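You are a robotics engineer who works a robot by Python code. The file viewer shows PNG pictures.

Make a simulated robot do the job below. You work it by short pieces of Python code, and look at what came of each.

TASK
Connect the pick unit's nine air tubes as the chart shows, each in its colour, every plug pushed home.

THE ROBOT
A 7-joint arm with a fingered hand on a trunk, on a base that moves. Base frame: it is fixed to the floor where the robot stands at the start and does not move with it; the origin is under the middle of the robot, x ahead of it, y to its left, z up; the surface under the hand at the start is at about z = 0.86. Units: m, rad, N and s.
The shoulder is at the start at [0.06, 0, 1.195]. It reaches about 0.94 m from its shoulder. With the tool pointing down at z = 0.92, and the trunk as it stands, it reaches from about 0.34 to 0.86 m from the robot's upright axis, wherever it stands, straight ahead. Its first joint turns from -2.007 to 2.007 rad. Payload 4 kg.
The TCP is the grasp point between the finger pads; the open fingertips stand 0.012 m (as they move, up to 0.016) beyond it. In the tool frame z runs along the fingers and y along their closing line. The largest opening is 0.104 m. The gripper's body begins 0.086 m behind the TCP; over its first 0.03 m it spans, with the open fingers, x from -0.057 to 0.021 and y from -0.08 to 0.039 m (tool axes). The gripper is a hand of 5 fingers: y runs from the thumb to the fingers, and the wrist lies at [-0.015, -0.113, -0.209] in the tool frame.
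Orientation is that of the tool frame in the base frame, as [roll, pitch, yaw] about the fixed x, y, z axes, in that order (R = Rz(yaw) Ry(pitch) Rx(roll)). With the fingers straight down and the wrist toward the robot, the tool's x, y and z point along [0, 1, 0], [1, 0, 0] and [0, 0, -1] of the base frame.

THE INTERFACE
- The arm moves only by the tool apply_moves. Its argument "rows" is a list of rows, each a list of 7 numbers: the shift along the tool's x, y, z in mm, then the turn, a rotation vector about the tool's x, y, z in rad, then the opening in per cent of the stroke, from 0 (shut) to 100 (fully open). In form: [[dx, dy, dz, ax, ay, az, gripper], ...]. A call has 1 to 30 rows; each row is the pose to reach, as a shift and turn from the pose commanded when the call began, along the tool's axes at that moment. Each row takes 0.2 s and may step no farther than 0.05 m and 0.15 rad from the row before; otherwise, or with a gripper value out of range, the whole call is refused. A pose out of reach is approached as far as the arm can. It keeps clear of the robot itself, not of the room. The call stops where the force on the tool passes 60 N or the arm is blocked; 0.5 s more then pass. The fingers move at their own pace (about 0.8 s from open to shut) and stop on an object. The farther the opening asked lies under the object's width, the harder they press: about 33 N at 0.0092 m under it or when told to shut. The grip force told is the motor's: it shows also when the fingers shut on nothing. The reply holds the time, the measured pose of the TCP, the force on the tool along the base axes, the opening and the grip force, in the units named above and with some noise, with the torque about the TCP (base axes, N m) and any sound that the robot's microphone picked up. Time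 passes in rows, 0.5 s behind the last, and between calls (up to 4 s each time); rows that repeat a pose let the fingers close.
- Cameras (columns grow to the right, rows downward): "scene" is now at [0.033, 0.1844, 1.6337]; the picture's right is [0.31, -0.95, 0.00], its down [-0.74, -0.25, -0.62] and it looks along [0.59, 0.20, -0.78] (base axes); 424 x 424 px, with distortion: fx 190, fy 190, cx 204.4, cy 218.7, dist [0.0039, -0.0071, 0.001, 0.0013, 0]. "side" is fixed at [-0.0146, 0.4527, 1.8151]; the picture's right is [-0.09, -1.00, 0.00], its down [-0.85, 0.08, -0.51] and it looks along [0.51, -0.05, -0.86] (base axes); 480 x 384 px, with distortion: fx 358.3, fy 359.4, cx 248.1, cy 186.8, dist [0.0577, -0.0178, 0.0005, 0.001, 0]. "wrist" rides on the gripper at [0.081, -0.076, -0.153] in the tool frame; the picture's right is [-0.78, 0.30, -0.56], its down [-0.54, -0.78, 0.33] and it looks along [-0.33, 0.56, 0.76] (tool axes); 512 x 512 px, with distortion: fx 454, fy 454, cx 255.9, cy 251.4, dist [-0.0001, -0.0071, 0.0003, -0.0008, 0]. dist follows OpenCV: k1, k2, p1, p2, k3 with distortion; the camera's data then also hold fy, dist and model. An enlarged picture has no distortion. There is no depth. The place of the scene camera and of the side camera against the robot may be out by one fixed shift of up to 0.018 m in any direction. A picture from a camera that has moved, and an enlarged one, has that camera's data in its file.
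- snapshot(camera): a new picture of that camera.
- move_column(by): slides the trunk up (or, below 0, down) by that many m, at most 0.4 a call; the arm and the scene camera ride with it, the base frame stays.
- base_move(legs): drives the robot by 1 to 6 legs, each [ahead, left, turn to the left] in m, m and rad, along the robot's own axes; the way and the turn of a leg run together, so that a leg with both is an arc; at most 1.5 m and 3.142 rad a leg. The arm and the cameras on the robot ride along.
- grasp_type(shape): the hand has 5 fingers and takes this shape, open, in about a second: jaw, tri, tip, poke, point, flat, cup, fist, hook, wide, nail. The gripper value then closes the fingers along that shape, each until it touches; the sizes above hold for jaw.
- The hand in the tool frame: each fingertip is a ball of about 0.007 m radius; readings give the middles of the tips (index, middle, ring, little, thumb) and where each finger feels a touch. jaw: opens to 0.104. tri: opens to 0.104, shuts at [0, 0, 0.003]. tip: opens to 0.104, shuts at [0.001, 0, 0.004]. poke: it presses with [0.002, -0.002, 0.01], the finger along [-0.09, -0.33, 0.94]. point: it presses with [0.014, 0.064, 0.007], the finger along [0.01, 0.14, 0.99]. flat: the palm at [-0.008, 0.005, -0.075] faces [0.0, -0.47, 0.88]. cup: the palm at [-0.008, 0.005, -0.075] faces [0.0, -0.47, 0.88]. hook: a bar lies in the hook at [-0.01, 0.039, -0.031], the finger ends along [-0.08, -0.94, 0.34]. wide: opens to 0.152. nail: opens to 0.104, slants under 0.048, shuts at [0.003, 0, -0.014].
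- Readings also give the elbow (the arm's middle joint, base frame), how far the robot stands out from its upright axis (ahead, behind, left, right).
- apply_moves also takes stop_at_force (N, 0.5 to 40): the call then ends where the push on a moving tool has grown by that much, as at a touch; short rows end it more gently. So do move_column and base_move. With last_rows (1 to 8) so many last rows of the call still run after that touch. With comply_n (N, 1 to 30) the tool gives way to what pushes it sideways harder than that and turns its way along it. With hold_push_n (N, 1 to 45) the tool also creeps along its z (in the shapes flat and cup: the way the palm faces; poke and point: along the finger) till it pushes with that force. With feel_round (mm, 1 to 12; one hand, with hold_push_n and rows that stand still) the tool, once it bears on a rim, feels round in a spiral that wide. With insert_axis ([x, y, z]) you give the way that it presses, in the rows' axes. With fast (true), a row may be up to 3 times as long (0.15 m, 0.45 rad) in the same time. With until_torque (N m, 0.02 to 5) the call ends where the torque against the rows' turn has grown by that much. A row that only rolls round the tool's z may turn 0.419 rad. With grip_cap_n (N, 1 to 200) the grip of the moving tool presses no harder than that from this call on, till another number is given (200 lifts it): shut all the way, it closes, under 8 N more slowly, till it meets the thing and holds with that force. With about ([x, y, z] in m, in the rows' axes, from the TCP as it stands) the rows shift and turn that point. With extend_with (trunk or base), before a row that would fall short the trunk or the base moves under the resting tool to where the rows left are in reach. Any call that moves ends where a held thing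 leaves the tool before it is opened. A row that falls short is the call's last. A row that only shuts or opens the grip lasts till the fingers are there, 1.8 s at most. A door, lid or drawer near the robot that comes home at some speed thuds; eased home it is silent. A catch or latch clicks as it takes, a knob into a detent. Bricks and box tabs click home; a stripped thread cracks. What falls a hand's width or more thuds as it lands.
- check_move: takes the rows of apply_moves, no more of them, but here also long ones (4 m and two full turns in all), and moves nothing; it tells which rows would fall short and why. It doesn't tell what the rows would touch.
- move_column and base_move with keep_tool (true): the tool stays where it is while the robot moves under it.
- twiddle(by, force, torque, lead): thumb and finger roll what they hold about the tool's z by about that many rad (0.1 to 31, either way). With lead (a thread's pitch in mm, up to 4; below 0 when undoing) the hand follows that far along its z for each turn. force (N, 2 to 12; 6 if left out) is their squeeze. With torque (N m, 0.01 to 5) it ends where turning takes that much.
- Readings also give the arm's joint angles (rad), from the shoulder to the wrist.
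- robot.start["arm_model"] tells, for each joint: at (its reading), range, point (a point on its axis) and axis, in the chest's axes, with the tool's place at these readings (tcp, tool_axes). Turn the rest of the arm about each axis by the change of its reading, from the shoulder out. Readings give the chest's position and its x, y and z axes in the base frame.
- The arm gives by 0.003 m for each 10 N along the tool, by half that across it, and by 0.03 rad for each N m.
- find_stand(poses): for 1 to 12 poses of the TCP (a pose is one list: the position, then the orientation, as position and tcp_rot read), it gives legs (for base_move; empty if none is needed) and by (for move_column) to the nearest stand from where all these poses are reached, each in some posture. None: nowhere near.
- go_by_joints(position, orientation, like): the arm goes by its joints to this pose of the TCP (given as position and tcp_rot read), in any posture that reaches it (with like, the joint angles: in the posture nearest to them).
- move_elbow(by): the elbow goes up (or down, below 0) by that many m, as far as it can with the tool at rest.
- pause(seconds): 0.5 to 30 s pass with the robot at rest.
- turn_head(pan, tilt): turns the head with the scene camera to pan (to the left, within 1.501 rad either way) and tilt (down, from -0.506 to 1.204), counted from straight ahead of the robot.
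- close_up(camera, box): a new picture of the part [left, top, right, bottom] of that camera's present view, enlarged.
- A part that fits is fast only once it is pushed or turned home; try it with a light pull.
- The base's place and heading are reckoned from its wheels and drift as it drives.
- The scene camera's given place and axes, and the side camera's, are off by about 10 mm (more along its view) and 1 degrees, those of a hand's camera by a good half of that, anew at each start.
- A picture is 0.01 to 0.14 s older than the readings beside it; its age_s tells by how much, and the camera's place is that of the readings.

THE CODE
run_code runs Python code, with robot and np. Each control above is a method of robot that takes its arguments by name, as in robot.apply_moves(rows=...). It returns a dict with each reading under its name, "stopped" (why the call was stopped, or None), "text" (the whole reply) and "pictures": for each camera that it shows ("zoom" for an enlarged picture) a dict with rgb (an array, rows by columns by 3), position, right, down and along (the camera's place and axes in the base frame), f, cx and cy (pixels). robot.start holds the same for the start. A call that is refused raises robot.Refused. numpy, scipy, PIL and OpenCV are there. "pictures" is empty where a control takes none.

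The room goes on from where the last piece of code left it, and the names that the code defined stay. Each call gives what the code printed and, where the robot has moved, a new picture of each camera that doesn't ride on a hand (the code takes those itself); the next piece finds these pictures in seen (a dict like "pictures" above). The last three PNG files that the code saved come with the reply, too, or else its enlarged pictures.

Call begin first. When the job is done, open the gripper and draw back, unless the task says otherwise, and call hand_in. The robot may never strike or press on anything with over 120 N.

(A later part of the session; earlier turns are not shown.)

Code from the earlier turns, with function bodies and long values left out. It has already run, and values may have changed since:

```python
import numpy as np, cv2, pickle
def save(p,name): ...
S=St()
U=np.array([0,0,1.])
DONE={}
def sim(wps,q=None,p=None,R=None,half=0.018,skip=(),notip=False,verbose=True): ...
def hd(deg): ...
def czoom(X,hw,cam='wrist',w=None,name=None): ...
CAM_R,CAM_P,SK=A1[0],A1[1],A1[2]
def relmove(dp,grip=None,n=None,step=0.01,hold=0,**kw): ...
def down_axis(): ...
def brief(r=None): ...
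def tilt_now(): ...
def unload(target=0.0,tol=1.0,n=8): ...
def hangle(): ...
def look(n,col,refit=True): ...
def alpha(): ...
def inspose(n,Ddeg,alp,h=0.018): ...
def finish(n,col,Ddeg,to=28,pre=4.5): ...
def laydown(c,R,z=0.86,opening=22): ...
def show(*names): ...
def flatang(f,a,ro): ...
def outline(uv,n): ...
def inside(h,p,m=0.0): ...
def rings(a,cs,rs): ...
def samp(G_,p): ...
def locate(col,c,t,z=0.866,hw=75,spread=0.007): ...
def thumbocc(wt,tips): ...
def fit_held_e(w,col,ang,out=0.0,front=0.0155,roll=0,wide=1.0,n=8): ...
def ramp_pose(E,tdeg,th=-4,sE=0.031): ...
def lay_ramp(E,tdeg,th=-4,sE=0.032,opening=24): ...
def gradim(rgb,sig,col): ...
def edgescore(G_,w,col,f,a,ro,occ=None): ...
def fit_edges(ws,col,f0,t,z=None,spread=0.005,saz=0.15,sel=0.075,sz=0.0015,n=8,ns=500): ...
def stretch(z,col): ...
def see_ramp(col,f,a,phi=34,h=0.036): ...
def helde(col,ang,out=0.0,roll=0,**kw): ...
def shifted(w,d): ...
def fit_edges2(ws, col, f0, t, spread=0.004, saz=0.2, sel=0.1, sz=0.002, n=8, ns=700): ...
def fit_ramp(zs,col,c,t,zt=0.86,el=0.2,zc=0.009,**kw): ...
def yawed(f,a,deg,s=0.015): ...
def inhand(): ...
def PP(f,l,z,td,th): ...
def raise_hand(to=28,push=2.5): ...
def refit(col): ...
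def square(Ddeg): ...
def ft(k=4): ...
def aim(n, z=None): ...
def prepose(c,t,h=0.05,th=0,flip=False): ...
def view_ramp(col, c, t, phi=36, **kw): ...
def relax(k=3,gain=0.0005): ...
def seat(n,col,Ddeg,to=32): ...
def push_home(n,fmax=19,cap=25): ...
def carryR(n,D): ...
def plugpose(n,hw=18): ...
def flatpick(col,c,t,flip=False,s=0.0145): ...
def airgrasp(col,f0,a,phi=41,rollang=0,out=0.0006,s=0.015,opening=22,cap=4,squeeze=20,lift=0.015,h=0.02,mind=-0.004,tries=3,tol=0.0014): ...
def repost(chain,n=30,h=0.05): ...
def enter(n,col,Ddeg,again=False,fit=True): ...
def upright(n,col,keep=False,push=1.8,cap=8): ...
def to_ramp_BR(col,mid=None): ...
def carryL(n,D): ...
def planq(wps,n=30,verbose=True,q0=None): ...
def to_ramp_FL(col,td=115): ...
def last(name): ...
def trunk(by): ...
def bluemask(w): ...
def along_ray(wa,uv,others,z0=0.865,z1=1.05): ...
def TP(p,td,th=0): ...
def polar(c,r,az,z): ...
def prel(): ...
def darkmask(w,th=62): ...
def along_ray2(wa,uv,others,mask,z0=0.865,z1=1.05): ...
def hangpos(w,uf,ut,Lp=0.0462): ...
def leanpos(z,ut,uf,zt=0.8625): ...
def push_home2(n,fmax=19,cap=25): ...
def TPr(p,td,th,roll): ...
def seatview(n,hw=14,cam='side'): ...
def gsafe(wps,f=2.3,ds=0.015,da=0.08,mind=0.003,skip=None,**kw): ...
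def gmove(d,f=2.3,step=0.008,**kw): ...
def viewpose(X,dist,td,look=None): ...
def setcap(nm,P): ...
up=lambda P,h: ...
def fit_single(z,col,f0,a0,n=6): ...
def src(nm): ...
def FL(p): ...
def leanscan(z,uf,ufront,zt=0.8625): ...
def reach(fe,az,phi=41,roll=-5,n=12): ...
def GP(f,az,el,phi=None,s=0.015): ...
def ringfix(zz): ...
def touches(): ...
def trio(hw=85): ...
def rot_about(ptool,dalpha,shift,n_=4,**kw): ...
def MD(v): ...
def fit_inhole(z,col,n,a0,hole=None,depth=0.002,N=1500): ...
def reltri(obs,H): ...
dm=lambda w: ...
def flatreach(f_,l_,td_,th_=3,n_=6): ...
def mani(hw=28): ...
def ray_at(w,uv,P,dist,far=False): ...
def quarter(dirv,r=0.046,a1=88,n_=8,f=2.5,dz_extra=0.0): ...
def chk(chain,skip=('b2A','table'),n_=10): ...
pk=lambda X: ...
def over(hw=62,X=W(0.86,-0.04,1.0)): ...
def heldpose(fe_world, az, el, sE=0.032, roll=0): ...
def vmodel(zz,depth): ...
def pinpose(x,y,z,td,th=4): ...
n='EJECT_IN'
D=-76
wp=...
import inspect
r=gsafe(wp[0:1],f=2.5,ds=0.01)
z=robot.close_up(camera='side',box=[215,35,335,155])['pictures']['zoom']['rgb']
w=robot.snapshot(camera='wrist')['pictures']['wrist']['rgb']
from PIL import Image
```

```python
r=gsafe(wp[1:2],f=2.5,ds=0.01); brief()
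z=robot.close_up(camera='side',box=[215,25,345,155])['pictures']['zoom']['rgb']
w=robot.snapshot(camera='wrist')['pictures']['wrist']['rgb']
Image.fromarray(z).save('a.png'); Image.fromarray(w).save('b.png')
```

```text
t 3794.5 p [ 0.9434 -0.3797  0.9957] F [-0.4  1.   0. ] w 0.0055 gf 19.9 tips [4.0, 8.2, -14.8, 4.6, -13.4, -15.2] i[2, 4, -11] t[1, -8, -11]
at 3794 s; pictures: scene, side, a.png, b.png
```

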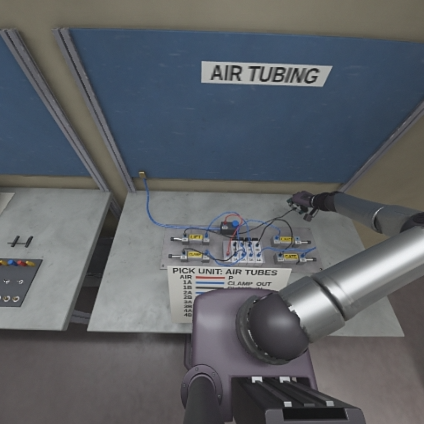

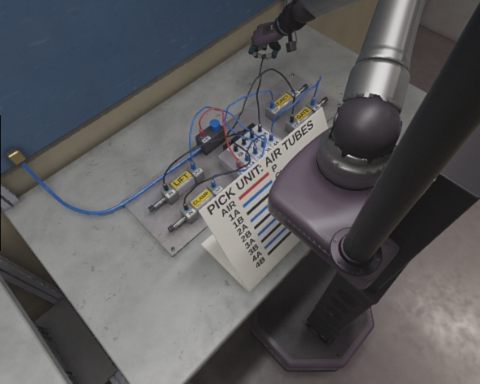

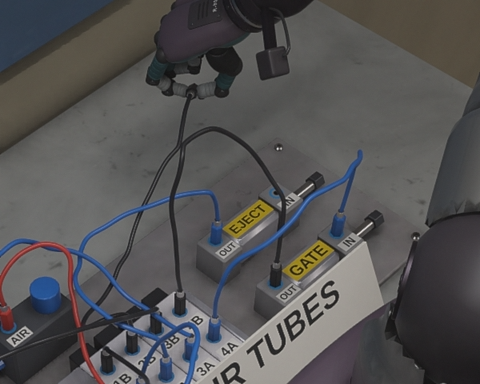

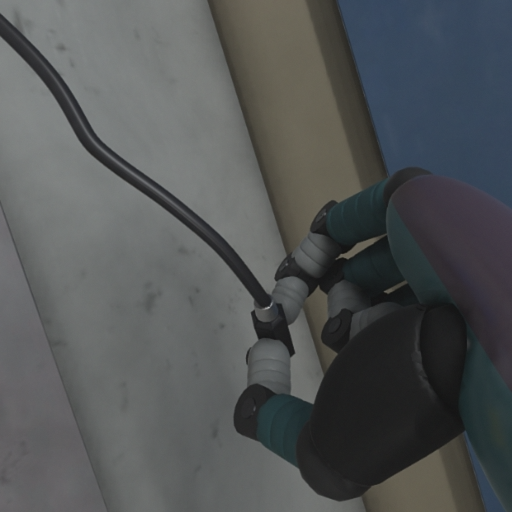

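```python
r=gsafe(wp[2:3],f=2.5,ds=0.008); brief()
z=robot.close_up(camera='side',box=[205,25,345,165])['pictures']['zoom']['rgb']
w=robot.snapshot(camera='wrist')['pictures']['wrist']['rgb']
Image.fromarray(z).save('a.png'); Image.fromarray(w).save('b.png')
```

```text
t 3797.2 p [ 0.9022 -0.3913  1.0265] F [-0.4  0.2 -0.6] w 0.0055 gf 20.1 tips [4.0, 8.2, -14.8, 4.6, -13.4, -15.2] i[2, 4, -11] t[2, -7, -12]
at 3797 s; pictures: scene, side, a.png, b.png
```

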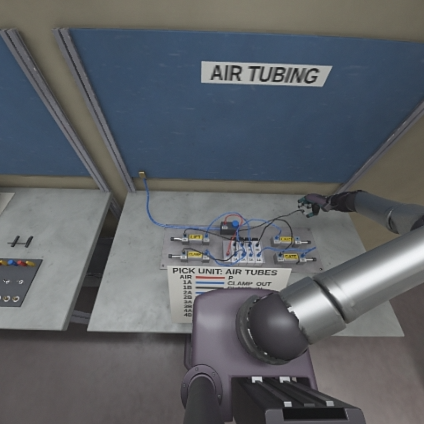

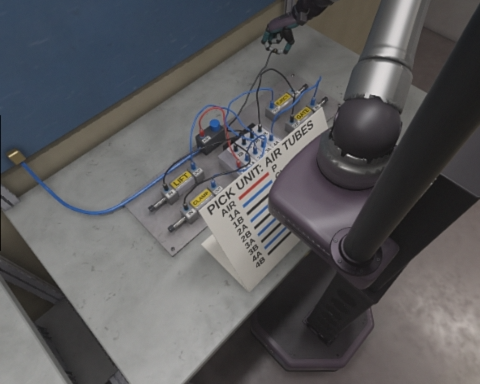

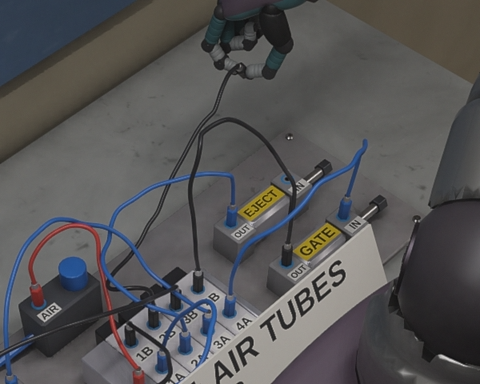

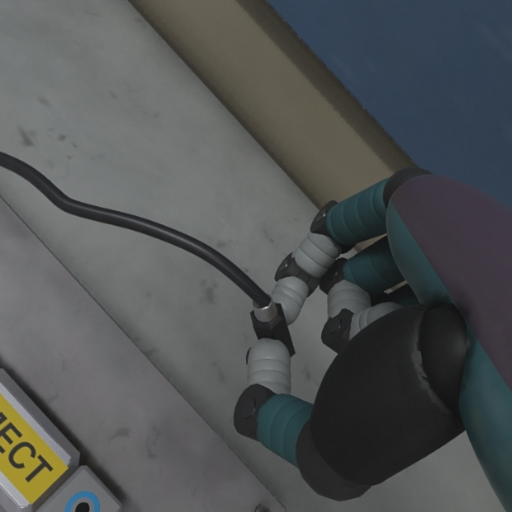

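```python
r=gsafe(wp[3:4],f=2.5,ds=0.008); brief()
z=robot.close_up(camera='side',box=[205,25,345,165])['pictures']['zoom']['rgb']
w=robot.snapshot(camera='wrist')['pictures']['wrist']['rgb']
Image.fromarray(z).save('a.png'); Image.fromarray(w).save('b.png')
```

```text
t 3799.7 p [ 0.8585 -0.3917  0.9993] F [-0.4  0.5 -0.2] w 0.0048 gf 19.9 tips [4.8, 8.3, -12.9, 3.3, -13.1, -14.3] i[3, 5, -11] t[1, -8, -12]
at 3800 s; pictures: scene, side, a.png, b.png
```

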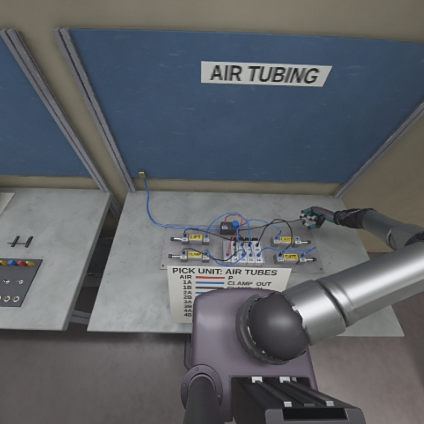

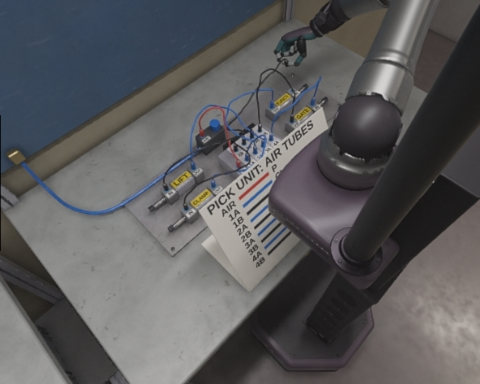

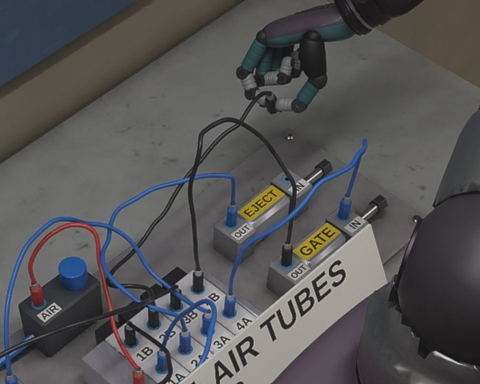

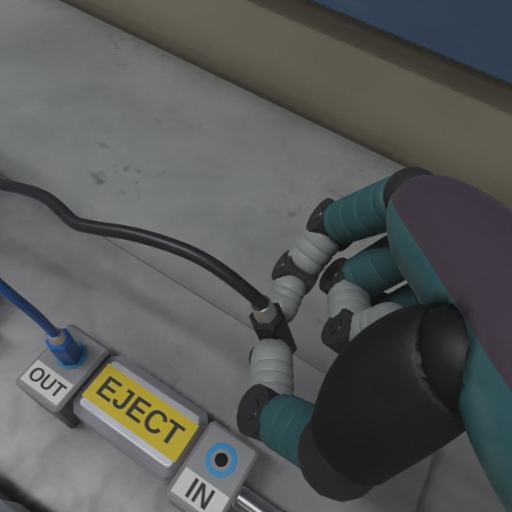

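```python
print(inhand(), hangle())
im=refit('black'); print(inhand(), hangle(), S.ha, S.hf)
print(type(im))
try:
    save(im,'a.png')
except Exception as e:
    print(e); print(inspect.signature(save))
print(src('helde'))
```

```text
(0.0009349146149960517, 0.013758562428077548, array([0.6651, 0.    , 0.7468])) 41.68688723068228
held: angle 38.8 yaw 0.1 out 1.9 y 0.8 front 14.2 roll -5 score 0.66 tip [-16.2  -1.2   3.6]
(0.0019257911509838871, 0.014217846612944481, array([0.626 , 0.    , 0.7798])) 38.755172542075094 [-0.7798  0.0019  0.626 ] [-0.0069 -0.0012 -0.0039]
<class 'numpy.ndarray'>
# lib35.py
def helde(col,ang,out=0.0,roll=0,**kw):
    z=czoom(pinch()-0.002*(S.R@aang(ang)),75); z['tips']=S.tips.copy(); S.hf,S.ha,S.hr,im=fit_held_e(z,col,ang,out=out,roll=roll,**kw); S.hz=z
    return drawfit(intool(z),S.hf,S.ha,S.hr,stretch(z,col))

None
at 3800 s; pictures: a.png
```

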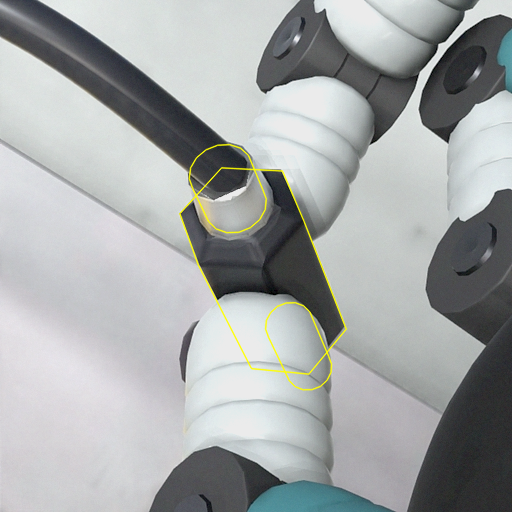

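```python
alp=min(55,90-hangle()-1); print(alp)
w1=inspose(n,D,alp,0.04)
try:
    print(sim([w1]))
except Exception as e: print('sim',e)
r=gsafe([w1],f=2.5,ds=0.008); brief()
im=refit('black'); print(inhand(),hangle())
z=robot.close_up(camera='side',box=[245,45,335,135])['pictures']['zoom']['rgb']
w=robot.snapshot(camera='wrist')['pictures']['wrist']['rgb']
Image.fromarray(z).save('a.png'); Image.fromarray(w).save('b.png'); Image.fromarray(im).save('c.png')
```

```text
50.244827457924906
sim err 0.0000 margin 0.66 q [ 1.22  1.57  0.55  0.84  0.31  1.35 -1.14] [(0.0437, 'b4A', 'thumb'), (0.0441, 'carriage', 'upper'), (0.0454, 'plugGATE_IN', 'thumb'), (0.0513, 'EJECT_IN', 'knuckle')]
([(0.0437, 'b4A', 'thumb'), (0.0441, 'carriage', 'upper'), (0.0454, 'plugGATE_IN', 'thumb'), (0.0513, 'EJECT_IN', 'knuckle')], np.float64(5.28265793571313e-06), array([ 1.2209,  1.5731,  0.5501,  0.8424,  0.3094,  1.3464, -1.1411]))
t 3802.1 p [ 0.8199 -0.3902  0.9697] F [ 0.2 -0.1 -0.2] w 0.005 gf 19.8 tips [4.1, 8.9, -12.9, 4.3, -13.0, -14.3] i[2, 4, -11] t[3, -9, -11]
held: angle 37.2 yaw -6.9 out 2.1 y 0.3 front 13.6 roll -1 score 0.62 tip [-16.   -4.8   2.7]
(0.002086626917928292, 0.013565703099826134, array([0.604, 0.   , 0.797])) 37.159123426907406
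at 3802 s; pictures: scene, side, a.png, b.png, c.png
```

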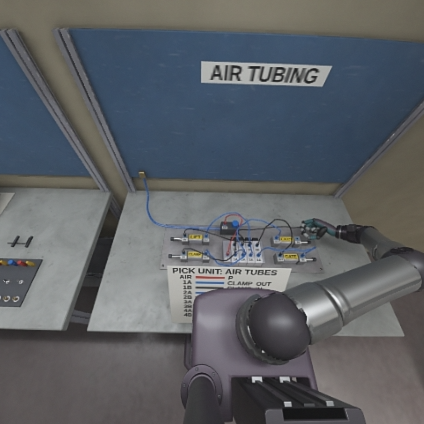

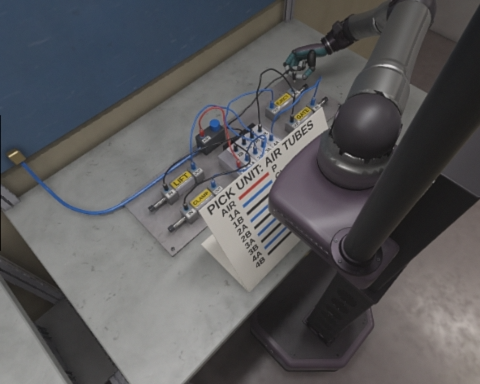

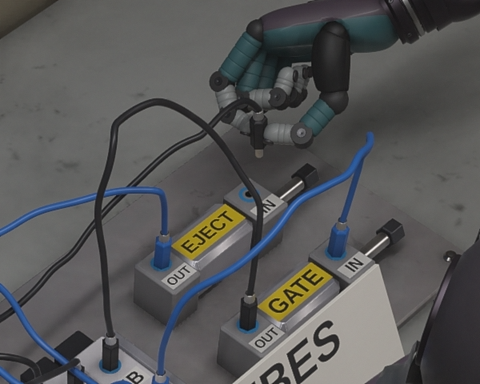

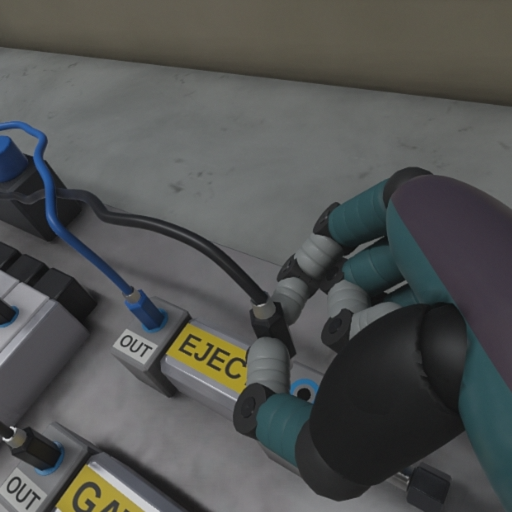

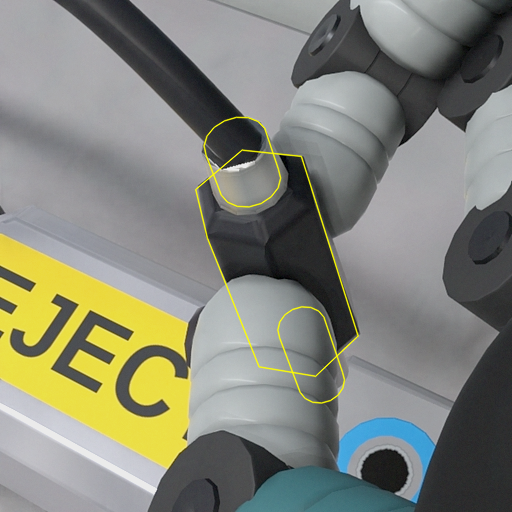

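```python
alp=min(55,90-hangle()-1); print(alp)
w1=inspose(n,D,alp,0.018)
sim([w1])
r=gsafe([w1],f=2.5,ds=0.008); brief()
square(D)
im=refit('black'); print(inhand(),hangle(), tilt_now() if 'tilt_now' in globals() else '')
zs=czoom(SK[n]+0.012*U,14,'side')
Image.fromarray(zs['rgb']).save('a.png'); Image.fromarray(im).save('c.png')
print(src('approach')); print(src('look'))
```

```text
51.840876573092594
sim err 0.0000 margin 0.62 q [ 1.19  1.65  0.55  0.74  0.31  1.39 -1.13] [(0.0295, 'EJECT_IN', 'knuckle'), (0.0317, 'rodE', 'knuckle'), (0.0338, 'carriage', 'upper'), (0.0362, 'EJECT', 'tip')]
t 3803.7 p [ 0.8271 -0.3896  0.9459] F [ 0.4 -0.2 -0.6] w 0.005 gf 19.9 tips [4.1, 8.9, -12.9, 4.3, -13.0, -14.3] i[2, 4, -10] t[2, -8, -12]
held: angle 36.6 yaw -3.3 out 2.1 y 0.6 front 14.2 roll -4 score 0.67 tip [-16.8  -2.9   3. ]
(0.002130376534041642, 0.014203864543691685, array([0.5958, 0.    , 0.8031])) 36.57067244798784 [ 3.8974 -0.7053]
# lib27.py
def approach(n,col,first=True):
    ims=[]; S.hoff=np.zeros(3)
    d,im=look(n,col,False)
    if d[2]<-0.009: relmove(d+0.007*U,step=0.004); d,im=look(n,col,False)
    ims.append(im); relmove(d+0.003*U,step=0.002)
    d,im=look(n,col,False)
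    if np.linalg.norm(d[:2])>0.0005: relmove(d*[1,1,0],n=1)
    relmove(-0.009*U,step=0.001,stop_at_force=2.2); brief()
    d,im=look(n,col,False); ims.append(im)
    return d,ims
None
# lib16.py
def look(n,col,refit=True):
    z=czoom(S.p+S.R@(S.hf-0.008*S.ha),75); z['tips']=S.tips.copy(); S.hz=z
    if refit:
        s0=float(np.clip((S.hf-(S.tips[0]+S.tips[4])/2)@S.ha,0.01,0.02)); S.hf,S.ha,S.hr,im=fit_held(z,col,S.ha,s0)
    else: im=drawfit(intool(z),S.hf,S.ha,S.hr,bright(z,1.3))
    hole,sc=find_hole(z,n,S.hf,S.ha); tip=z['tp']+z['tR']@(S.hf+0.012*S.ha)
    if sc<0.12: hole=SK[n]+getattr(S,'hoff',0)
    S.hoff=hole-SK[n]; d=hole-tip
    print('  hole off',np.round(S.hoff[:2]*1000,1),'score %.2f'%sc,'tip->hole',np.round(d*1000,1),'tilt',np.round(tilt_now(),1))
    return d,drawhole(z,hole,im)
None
at 3805 s; pictures: scene, side, a.png, c.png
```

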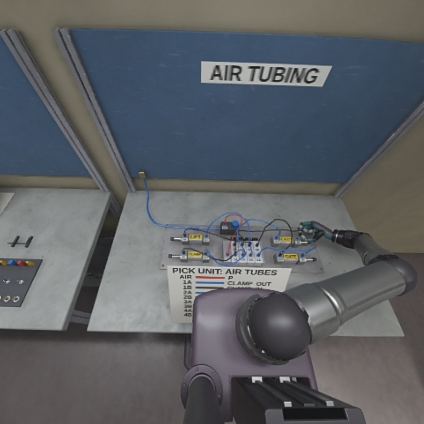

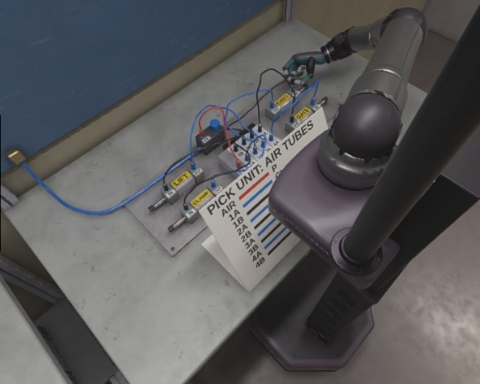

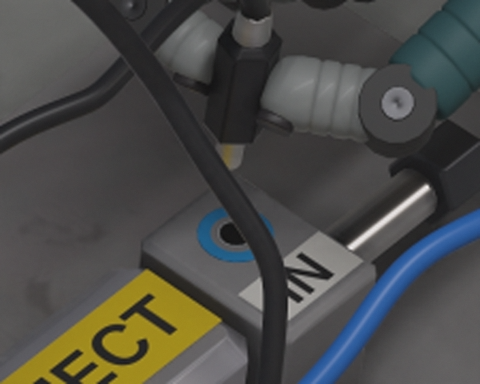

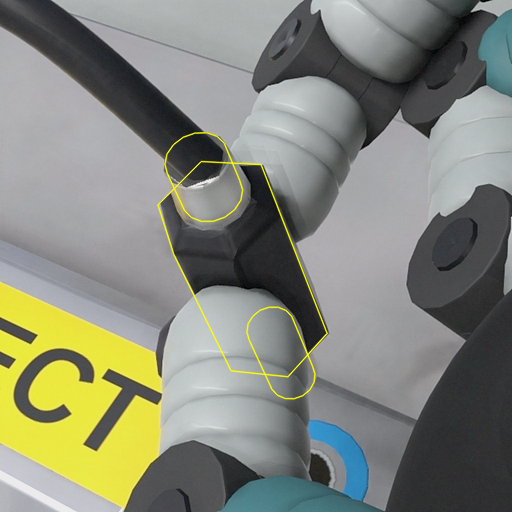

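```python
S.hoff=np.zeros(3)
d,im=look(n,'black',False)
if d[2]<-0.009: relmove(d+0.007*U,step=0.004,stop_at_force=2.5); d,im=look(n,'black',False)
relmove(d+0.003*U,step=0.002,stop_at_force=2.5)
d,im=look(n,'black',False); brief()
zs=czoom(SK[n]+0.006*U,8,'side')
Image.fromarray(zs['rgb']).save('a.png'); Image.fromarray(im).save('c.png')
```

```text
hole off [-0.6 -0. ] score 0.45 tip->hole [ -4.6  -1.  -16.8] tilt [ 3.9 -0.7]
  hole off [-0.4  0.1] score 0.54 tip->hole [ 0.7 -0.4 -7. ] tilt [ 3.9 -0.7]
  hole off [ 0.2 -0.3] score 0.42 tip->hole [ 0.9  1.5 -5. ] tilt [ 3.9 -0.7]
t 3807.3 p [ 0.8214 -0.3912  0.9336] F [ 0.4  0.8 -0.1] w 0.0049 gf 20.3 tips [4.1, 8.9, -12.9, 3.0, -13.6, -15.1] i[1, 5, -10] t[1, -8, -10]
at 3807 s; pictures: scene, side, a.png, c.png
```

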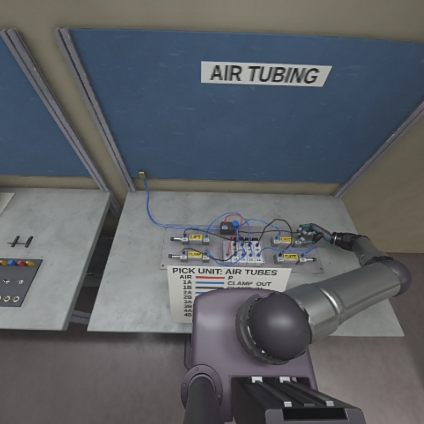

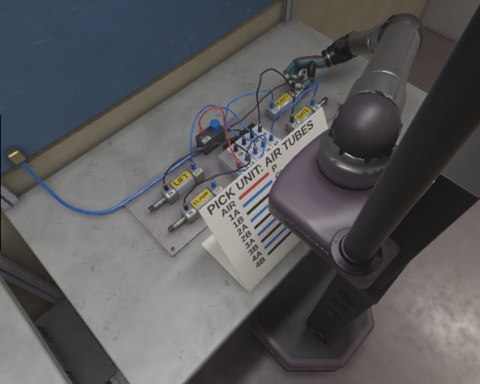

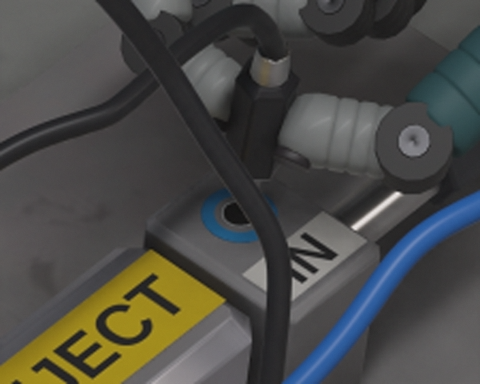

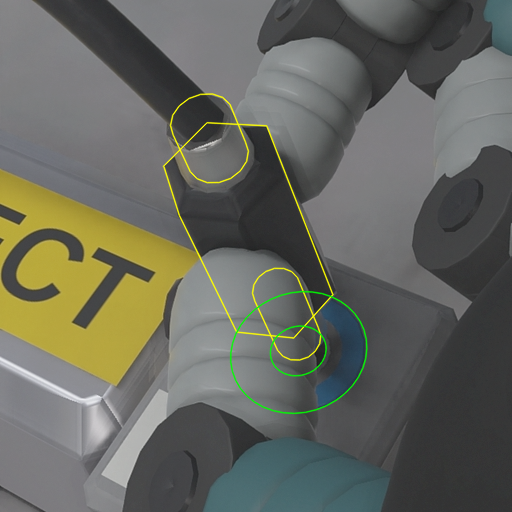

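```python
i0=refit('black')
d,im=look(n,'black',False)
if np.linalg.norm(d[:2])>0.0005: relmove(d*[1,1,0],n=1)
d,im=look(n,'black',False)
zs=czoom(SK[n]+0.006*U,8,'side')
Image.fromarray(zs['rgb']).save('a.png'); Image.fromarray(im).save('c.png'); Image.fromarray(i0).save('b.png')
```

```text
held: angle 35.6 yaw -3.1 out 2.3 y 0.8 front 14.7 roll -5 score 0.66 tip [-17.3  -2.6   3.1]
  hole off [ 0.1 -0.4] score 0.42 tip->hole [ 0.3  1.5 -4.6] tilt [ 4.4 -1.6]
  hole off [-0.2 -0.5] score 0.50 tip->hole [-0.2 -1.  -3.1] tilt [ 4.2 -1.5]
at 3808 s; pictures: scene, side, a.png, c.png, b.png
```

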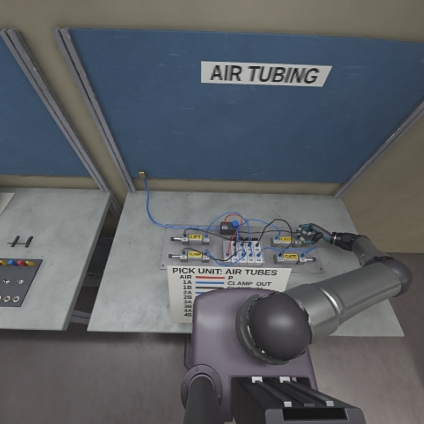

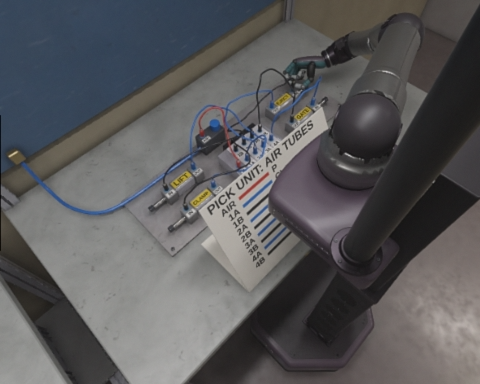

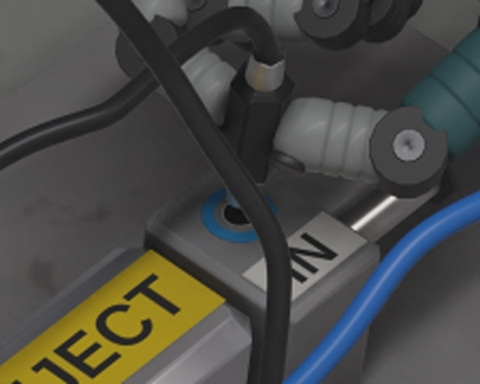

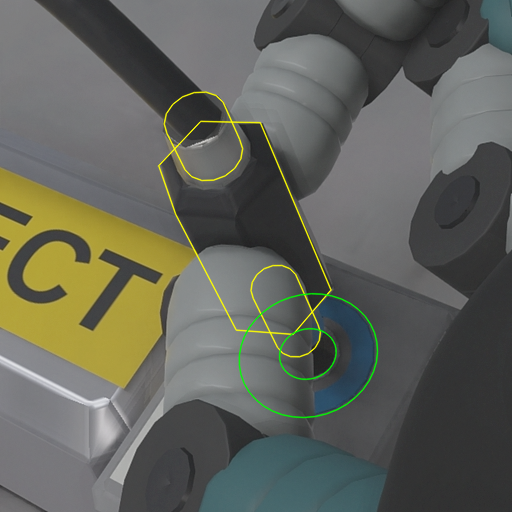

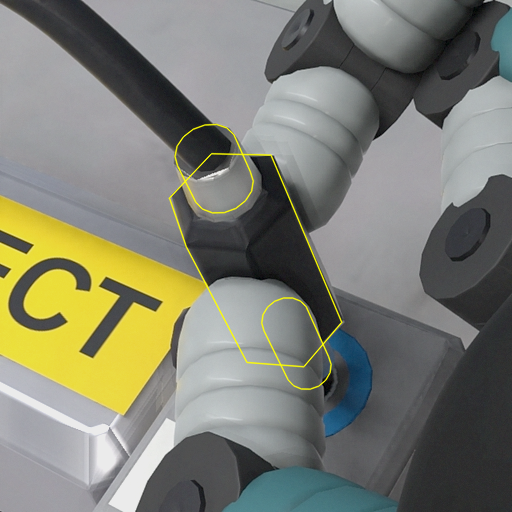

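```python
relmove(np.array([0,-0.0004,0]),n=1)
relmove(-0.009*U,step=0.001,stop_at_force=2.2); brief()
d,im=look(n,'black',False)
zs=czoom(SK[n]+0.006*U,8,'side')
Image.fromarray(zs['rgb']).save('a.png'); Image.fromarray(im).save('c.png')
```

```text
STOPPED stopped in row 8: touch
t 3810.4 p [ 0.8225 -0.3888  0.9284] F [-0.9  0.4  0.8] w 0.0052 gf 20.2 tips [4.1, 8.9, -12.9, 3.0, -13.6, -15.1] i[2, 4, -12] t[2, -8, -10]
  hole off [-0.4  0.1] score 0.38 tip->hole [-1.2 -0.8  1.4] tilt [ 4.2 -1.5]
at 3810 s; pictures: scene, side, a.png, c.png
```

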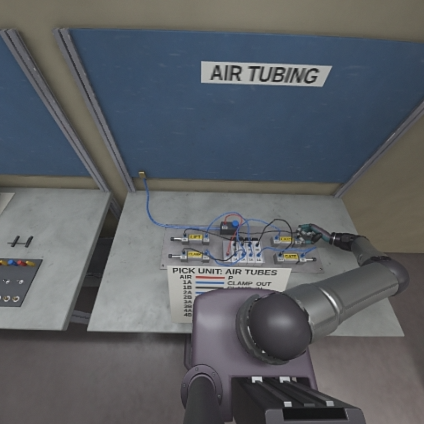

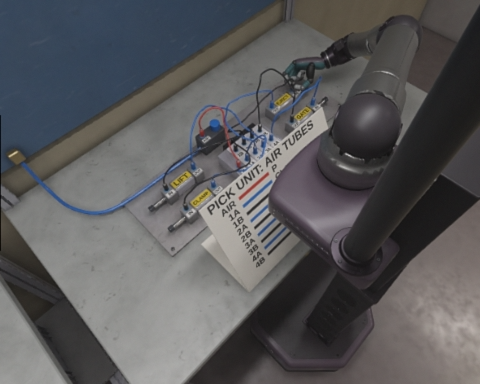

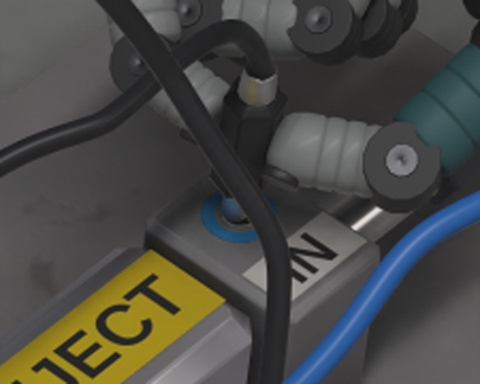

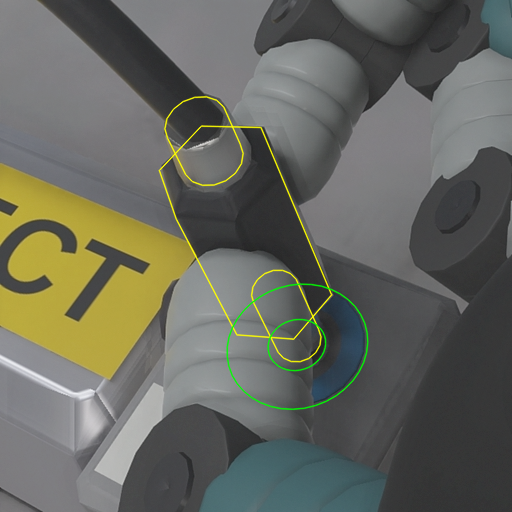

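```python
p0=S.p.copy()
relmove(np.array([-0.0005,-0.0003,0]),n=1,hold=7,hold_push_n=4,insert_axis=down_axis()); brief(); print((S.p-p0)*1000)
z,zs_,zc_=trio()
out=fit_inhole(z,'black',n,-U,depth=0.004)
print(type(out), [type(o) for o in out] if isinstance(out,tuple) else '')
print(prel())
```

```text
t 3812.4 p [ 0.8233 -0.3899  0.9253] F [-0.6  1.1  1.8] w 0.0054 gf 20.1 tips [4.1, 8.9, -12.9, 4.1, -12.6, -15.0] i[2, 4, -11] t[2, -8, -11]
[ 0.8524 -1.1504 -3.1   ]
score 0.47 top leans D 0.4 Y -2.0 deg, depth 3.2, shift [-0.1  0.8] axis mid [-0.7 -0.7 22.8] idx [-0.3  9.9 23.2] thumb [  1.3 -11.6  21.9] hole [-1.2 -1.7  0. ]
<class 'tuple'> [<class 'numpy.ndarray'>, <class 'numpy.ndarray'>, <class 'numpy.ndarray'>]
pinch rel [-1. -1. 23.] alongD 0.7 alongY -1.2
None
at 3812 s; pictures: scene, side, a.png
```

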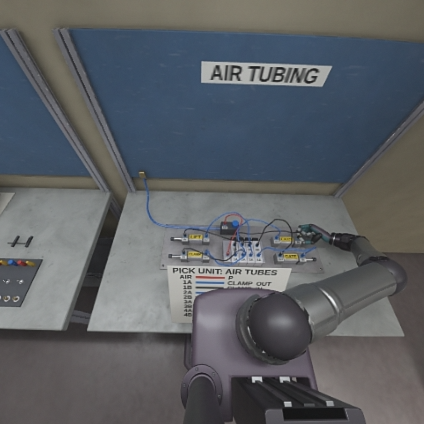

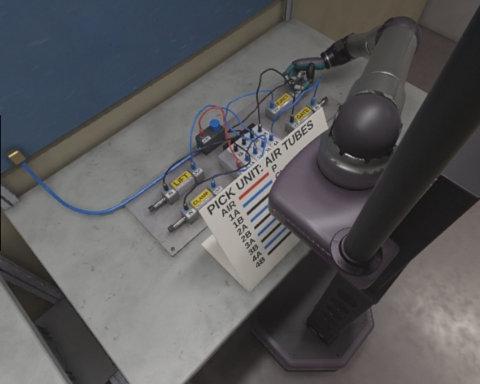

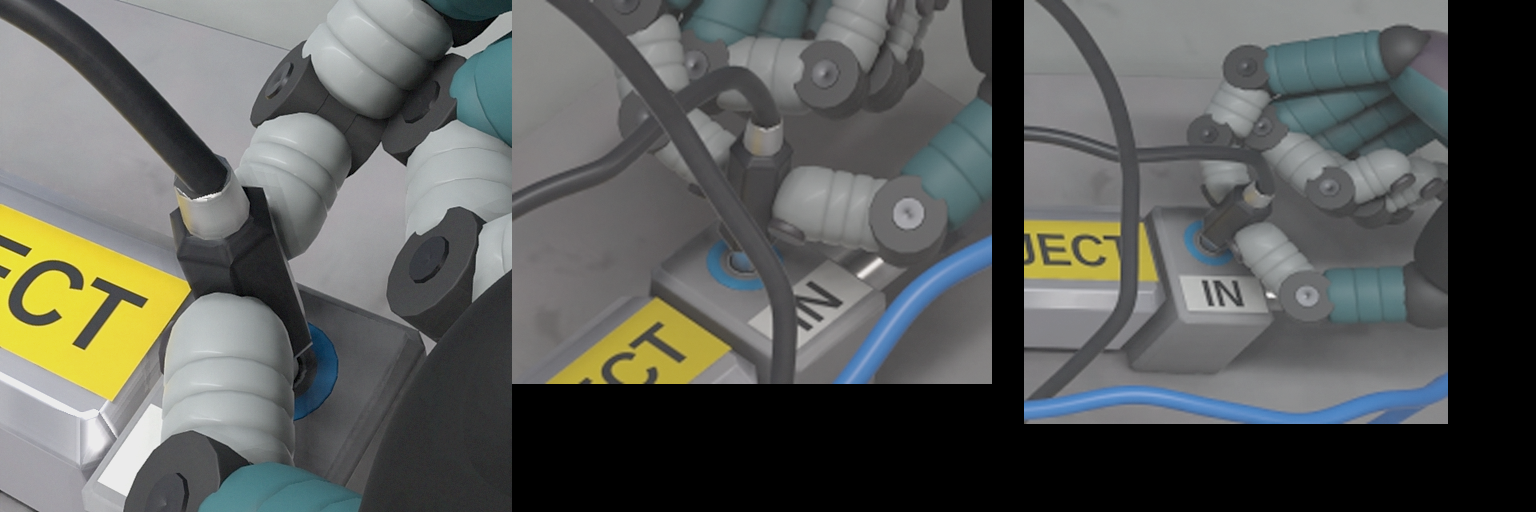

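```python
p0=S.p.copy()
relmove(np.array([0,0,0]),n=1,hold=7,hold_push_n=4.5,insert_axis=down_axis()); brief(); print((S.p-p0)*1000)
z,zs_,zc_=trio()
out=fit_inhole(z,'black',n,-U,depth=0.005)
prel(); print(alpha(), touches())
sim([(S.p-0.001*U,S.R)]); sim([(S.p-0.008*U,S.R)])
```

```text
t 3814.3 p [ 0.823  -0.3897  0.9238] F [-0.4  0.9  3.8] w 0.0055 gf 19.7 tips [3.3, 9.2, -13.2, 4.1, -12.6, -15.0] i[2, 3, -11] t[2, -8, -10]
[-0.3663  0.1893 -1.5   ]
score 0.50 top leans D -0.0 Y -2.1 deg, depth 4.5, shift [-0.1  0.8] axis mid [-0.8 -0.7 21.4] idx [ 0.5 10.  21.7] thumb [  1.4 -11.8  20.8] hole [ 0.5 -0.2  0. ]
pinch rel [-1.1 -1.1 21.3] alongD 0.8 alongY -1.3
51.27972266420869 ['mean force: [-0.63, 0.4, 3.05]', 'gripper_width: 0.0055', 'touch: [[0.0026, 0.0042, -0.0117], -, -, -, [0.0019, -0.0078, -0.0117]]']
sim err 0.0000 margin 0.58 q [ 1.21  1.75  0.59  0.66  0.33  1.43 -1.25] [(0.0091, 'EJECT_IN', 'thumb'), (0.01, 'rodE', 'knuckle'), (0.0112, 'EJECT', 'tip'), (0.0165, 'carriage', 'upper')]
sim err 0.0000 margin 0.57 q [ 1.21  1.77  0.59  0.63  0.33  1.44 -1.25] [(0.0021, 'EJECT_IN', 'thumb'), (0.0046, 'EJECT', 'tip'), (0.0049, 'rodE', 'knuckle'), (0.0126, 'carriage', 'upper')]
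at 3815 s; pictures: scene, side, a.png
```

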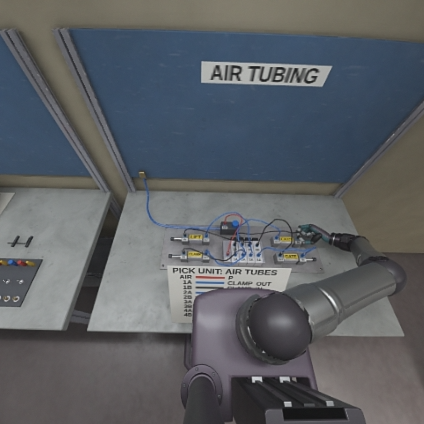

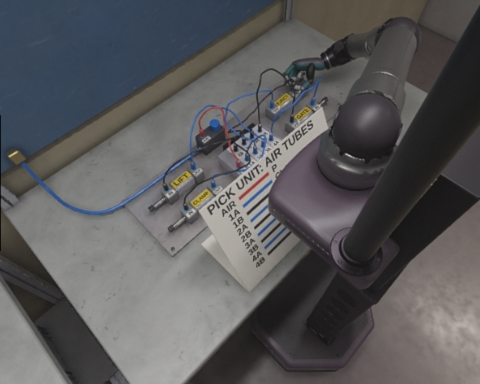

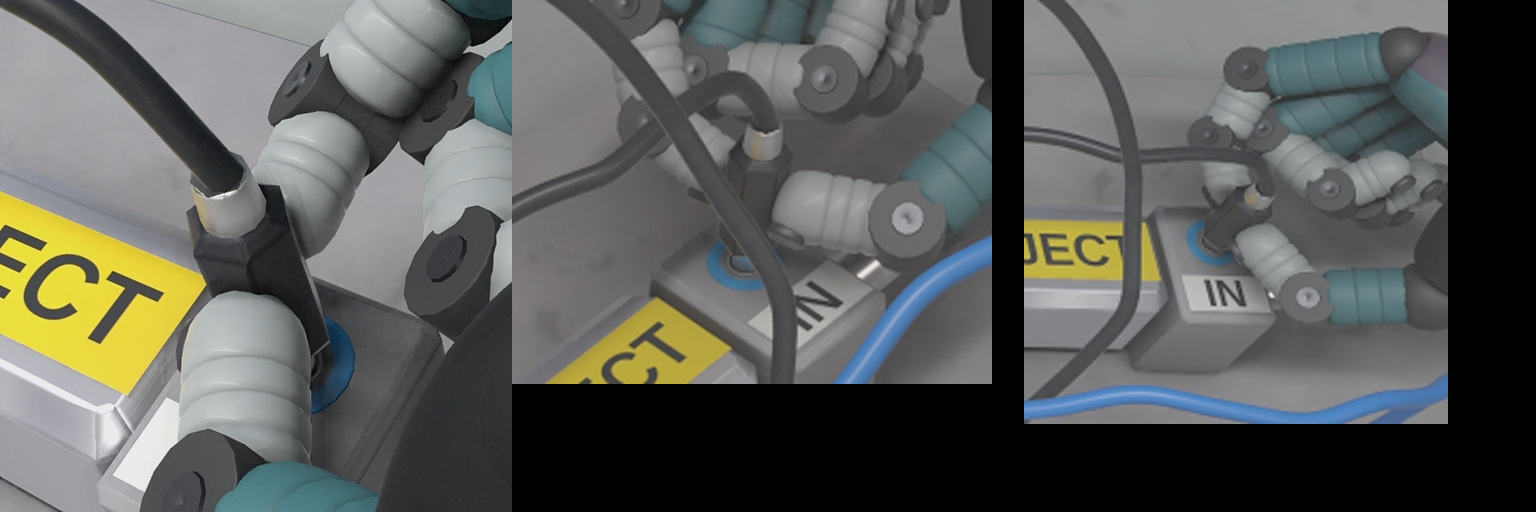

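```python
p0=S.p.copy()
r=push_home2(n,fmax=12); print(r if not isinstance(r,(dict,np.ndarray)) else '')
brief(); print((S.p-p0)*1000)
z,zs_,zc_=trio()
out=fit_inhole(z,'black',n,-U,depth=0.007)
prel(); print(alpha(), touches())
```

```text
>> heard: snap
push [(21.0, 3.8, -0.0), (20.6, 6.5, -0.8), (19.4, 8.3, 0.2), (18.9, 10.4, -0.3), (18.1, 11.6, -0.1), (15.5, 10.4, 0.2), (13.3, 9.7, 1.0), (12.8, 12.4, -0.5)] snap
True
t 3823.0 p [ 0.8223 -0.3898  0.9153] F [-2.5  0.8 12.4] w 0.0057 gf 25.2 tips [3.3, 9.2, -13.2, 4.1, -12.6, -15.0] i[1, 4, -10] t[0, -7, -10]
[-0.6306 -0.1109 -8.5   ]
score 0.36 top leans D 2.8 Y -8.3 deg, depth 8.6, shift [-0.1  0.1] axis mid [ 0.7 -2.5 17.2] idx [ 0.4  9.5 12.8] thumb [  1.3 -12.3  11.8] hole [0. 0. 0.]
pinch rel [-1.7 -1.2 12.8] alongD 0.8 alongY -2.0
51.27972266420869 ['mean force: [-2.59, -0.86, 12.76]', 'gripper_width: 0.0057', 'touch: [[0.0018, 0.0049, -0.0091], -, -, -, [0.001, -0.0076, -0.0099]]']
at 3824 s; pictures: scene, side, a.png
```

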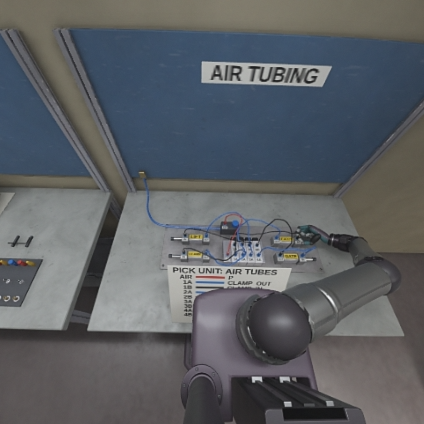

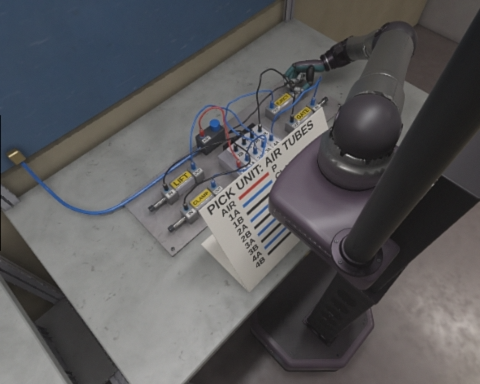

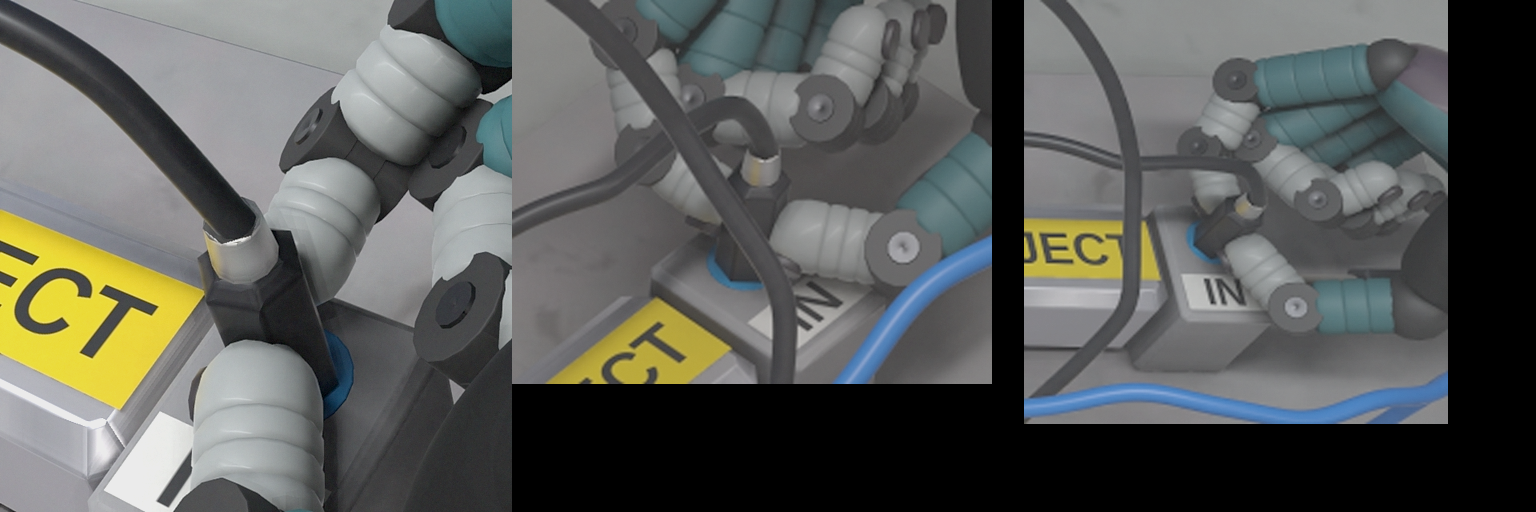

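```python
unload(); prel(); unload(-3.0,tol=0.8); brief(); prel(); unload(); prel(); DONE[n]='black'
relmove(np.zeros(3),grip=19,n=1,hold=3); brief()
z,zs_,zc_=trio()
```

```text
pinch rel [-0.6 -1.8 13.6] alongD 1.6 alongY -1.0
t 3827.7 p [ 0.8228 -0.3901  0.9178] F [-3.3  1.3 -3.6] w 0.0044 gf 24.5 tips [3.9, 9.1, -13.0, 1.5, -13.3, -14.1] i[1, 4, -10] t[0, -8, -10]
pinch rel [-1.4 -1.8 14.1] alongD 1.4 alongY -1.8
pinch rel [-1.4 -1.7 14.1] alongD 1.3 alongY -1.8
t 3830.7 p [ 0.8238 -0.3906  0.9169] F [-1.   0.3 -0.4] w 0.02 gf 0.0 tips [3.0, 17.2, -12.5, 1.6, -17.4, -14.5]
at 3831 s; pictures: scene, side, a.png
```

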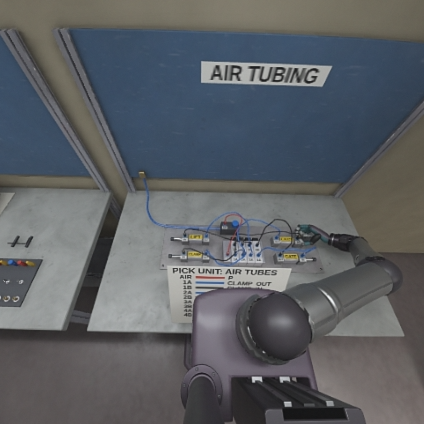

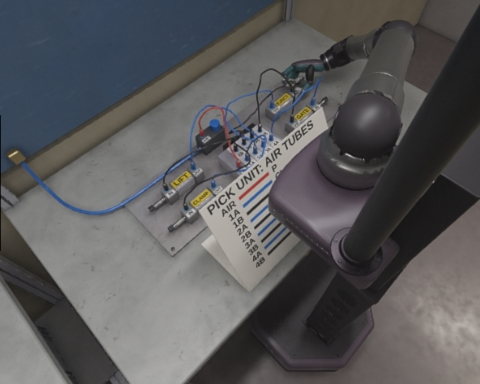

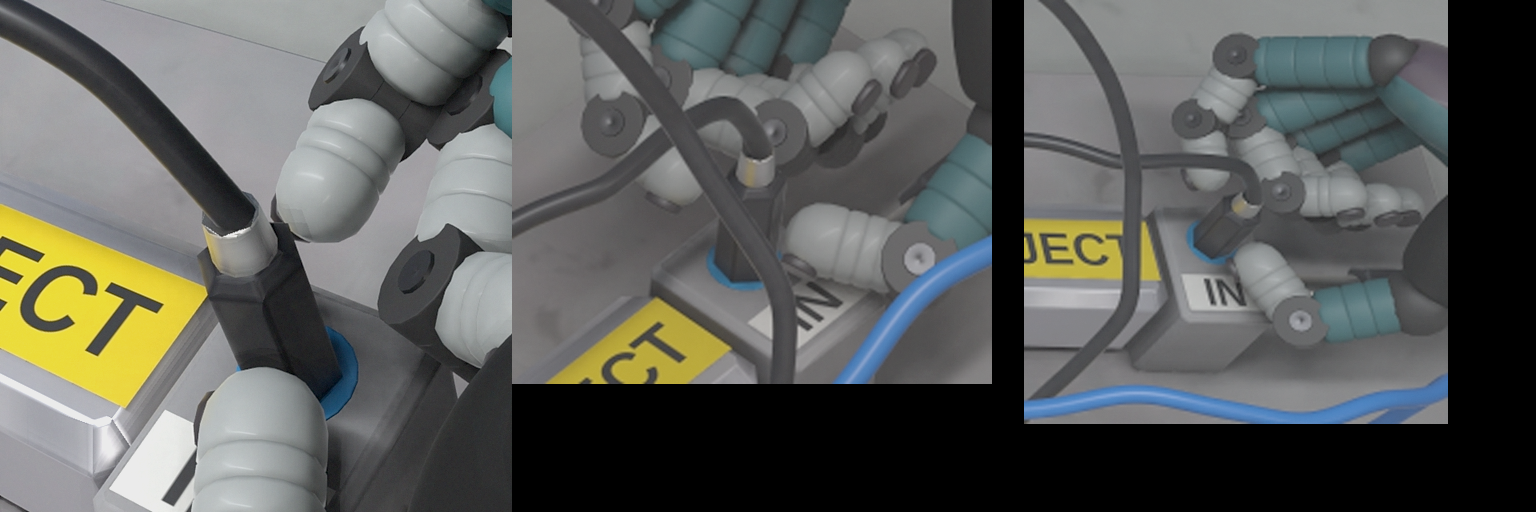

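```python
gmove(0.016*hd(D)+0.012*U); brief()
gmove(0.03*hd(D)+0.02*U); brief()
sim([(S.p+0.03*hd(D)+0.06*U,S.R)])
z=robot.close_up(camera='side',box=[245,45,335,135])['pictures']['zoom']['rgb']
w=robot.snapshot(camera='wrist')['pictures']['wrist']['rgb']
Image.fromarray(z).save('a.png'); Image.fromarray(w).save('b.png')
```

```text
t 3832.0 p [ 0.8282 -0.4056  0.9293] F [ 0.4 -1.  -0.3] w 0.0199 gf 0.1 tips [3.0, 17.2, -12.5, 1.6, -17.4, -14.5] 
t 3833.9 p [ 0.8356 -0.4339  0.9476] F [0.4 0.3 0.1] w 0.0199 gf 0.0 tips [3.0, 17.2, -12.5, 1.6, -17.4, -14.5] 
sim err 0.0001 margin 0.10 q [ 1.08  1.81  0.62  0.13  0.36  1.79 -1.05] [(0.0033, 'carriage', 'upper'), (0.0453, 'plugEJECT_IN', 'tip'), (0.0539, 'rodE', 'knuckle'), (0.0629, 'EJECT_IN', 'tip')]
at 3834 s; pictures: scene, side, a.png, b.png
```

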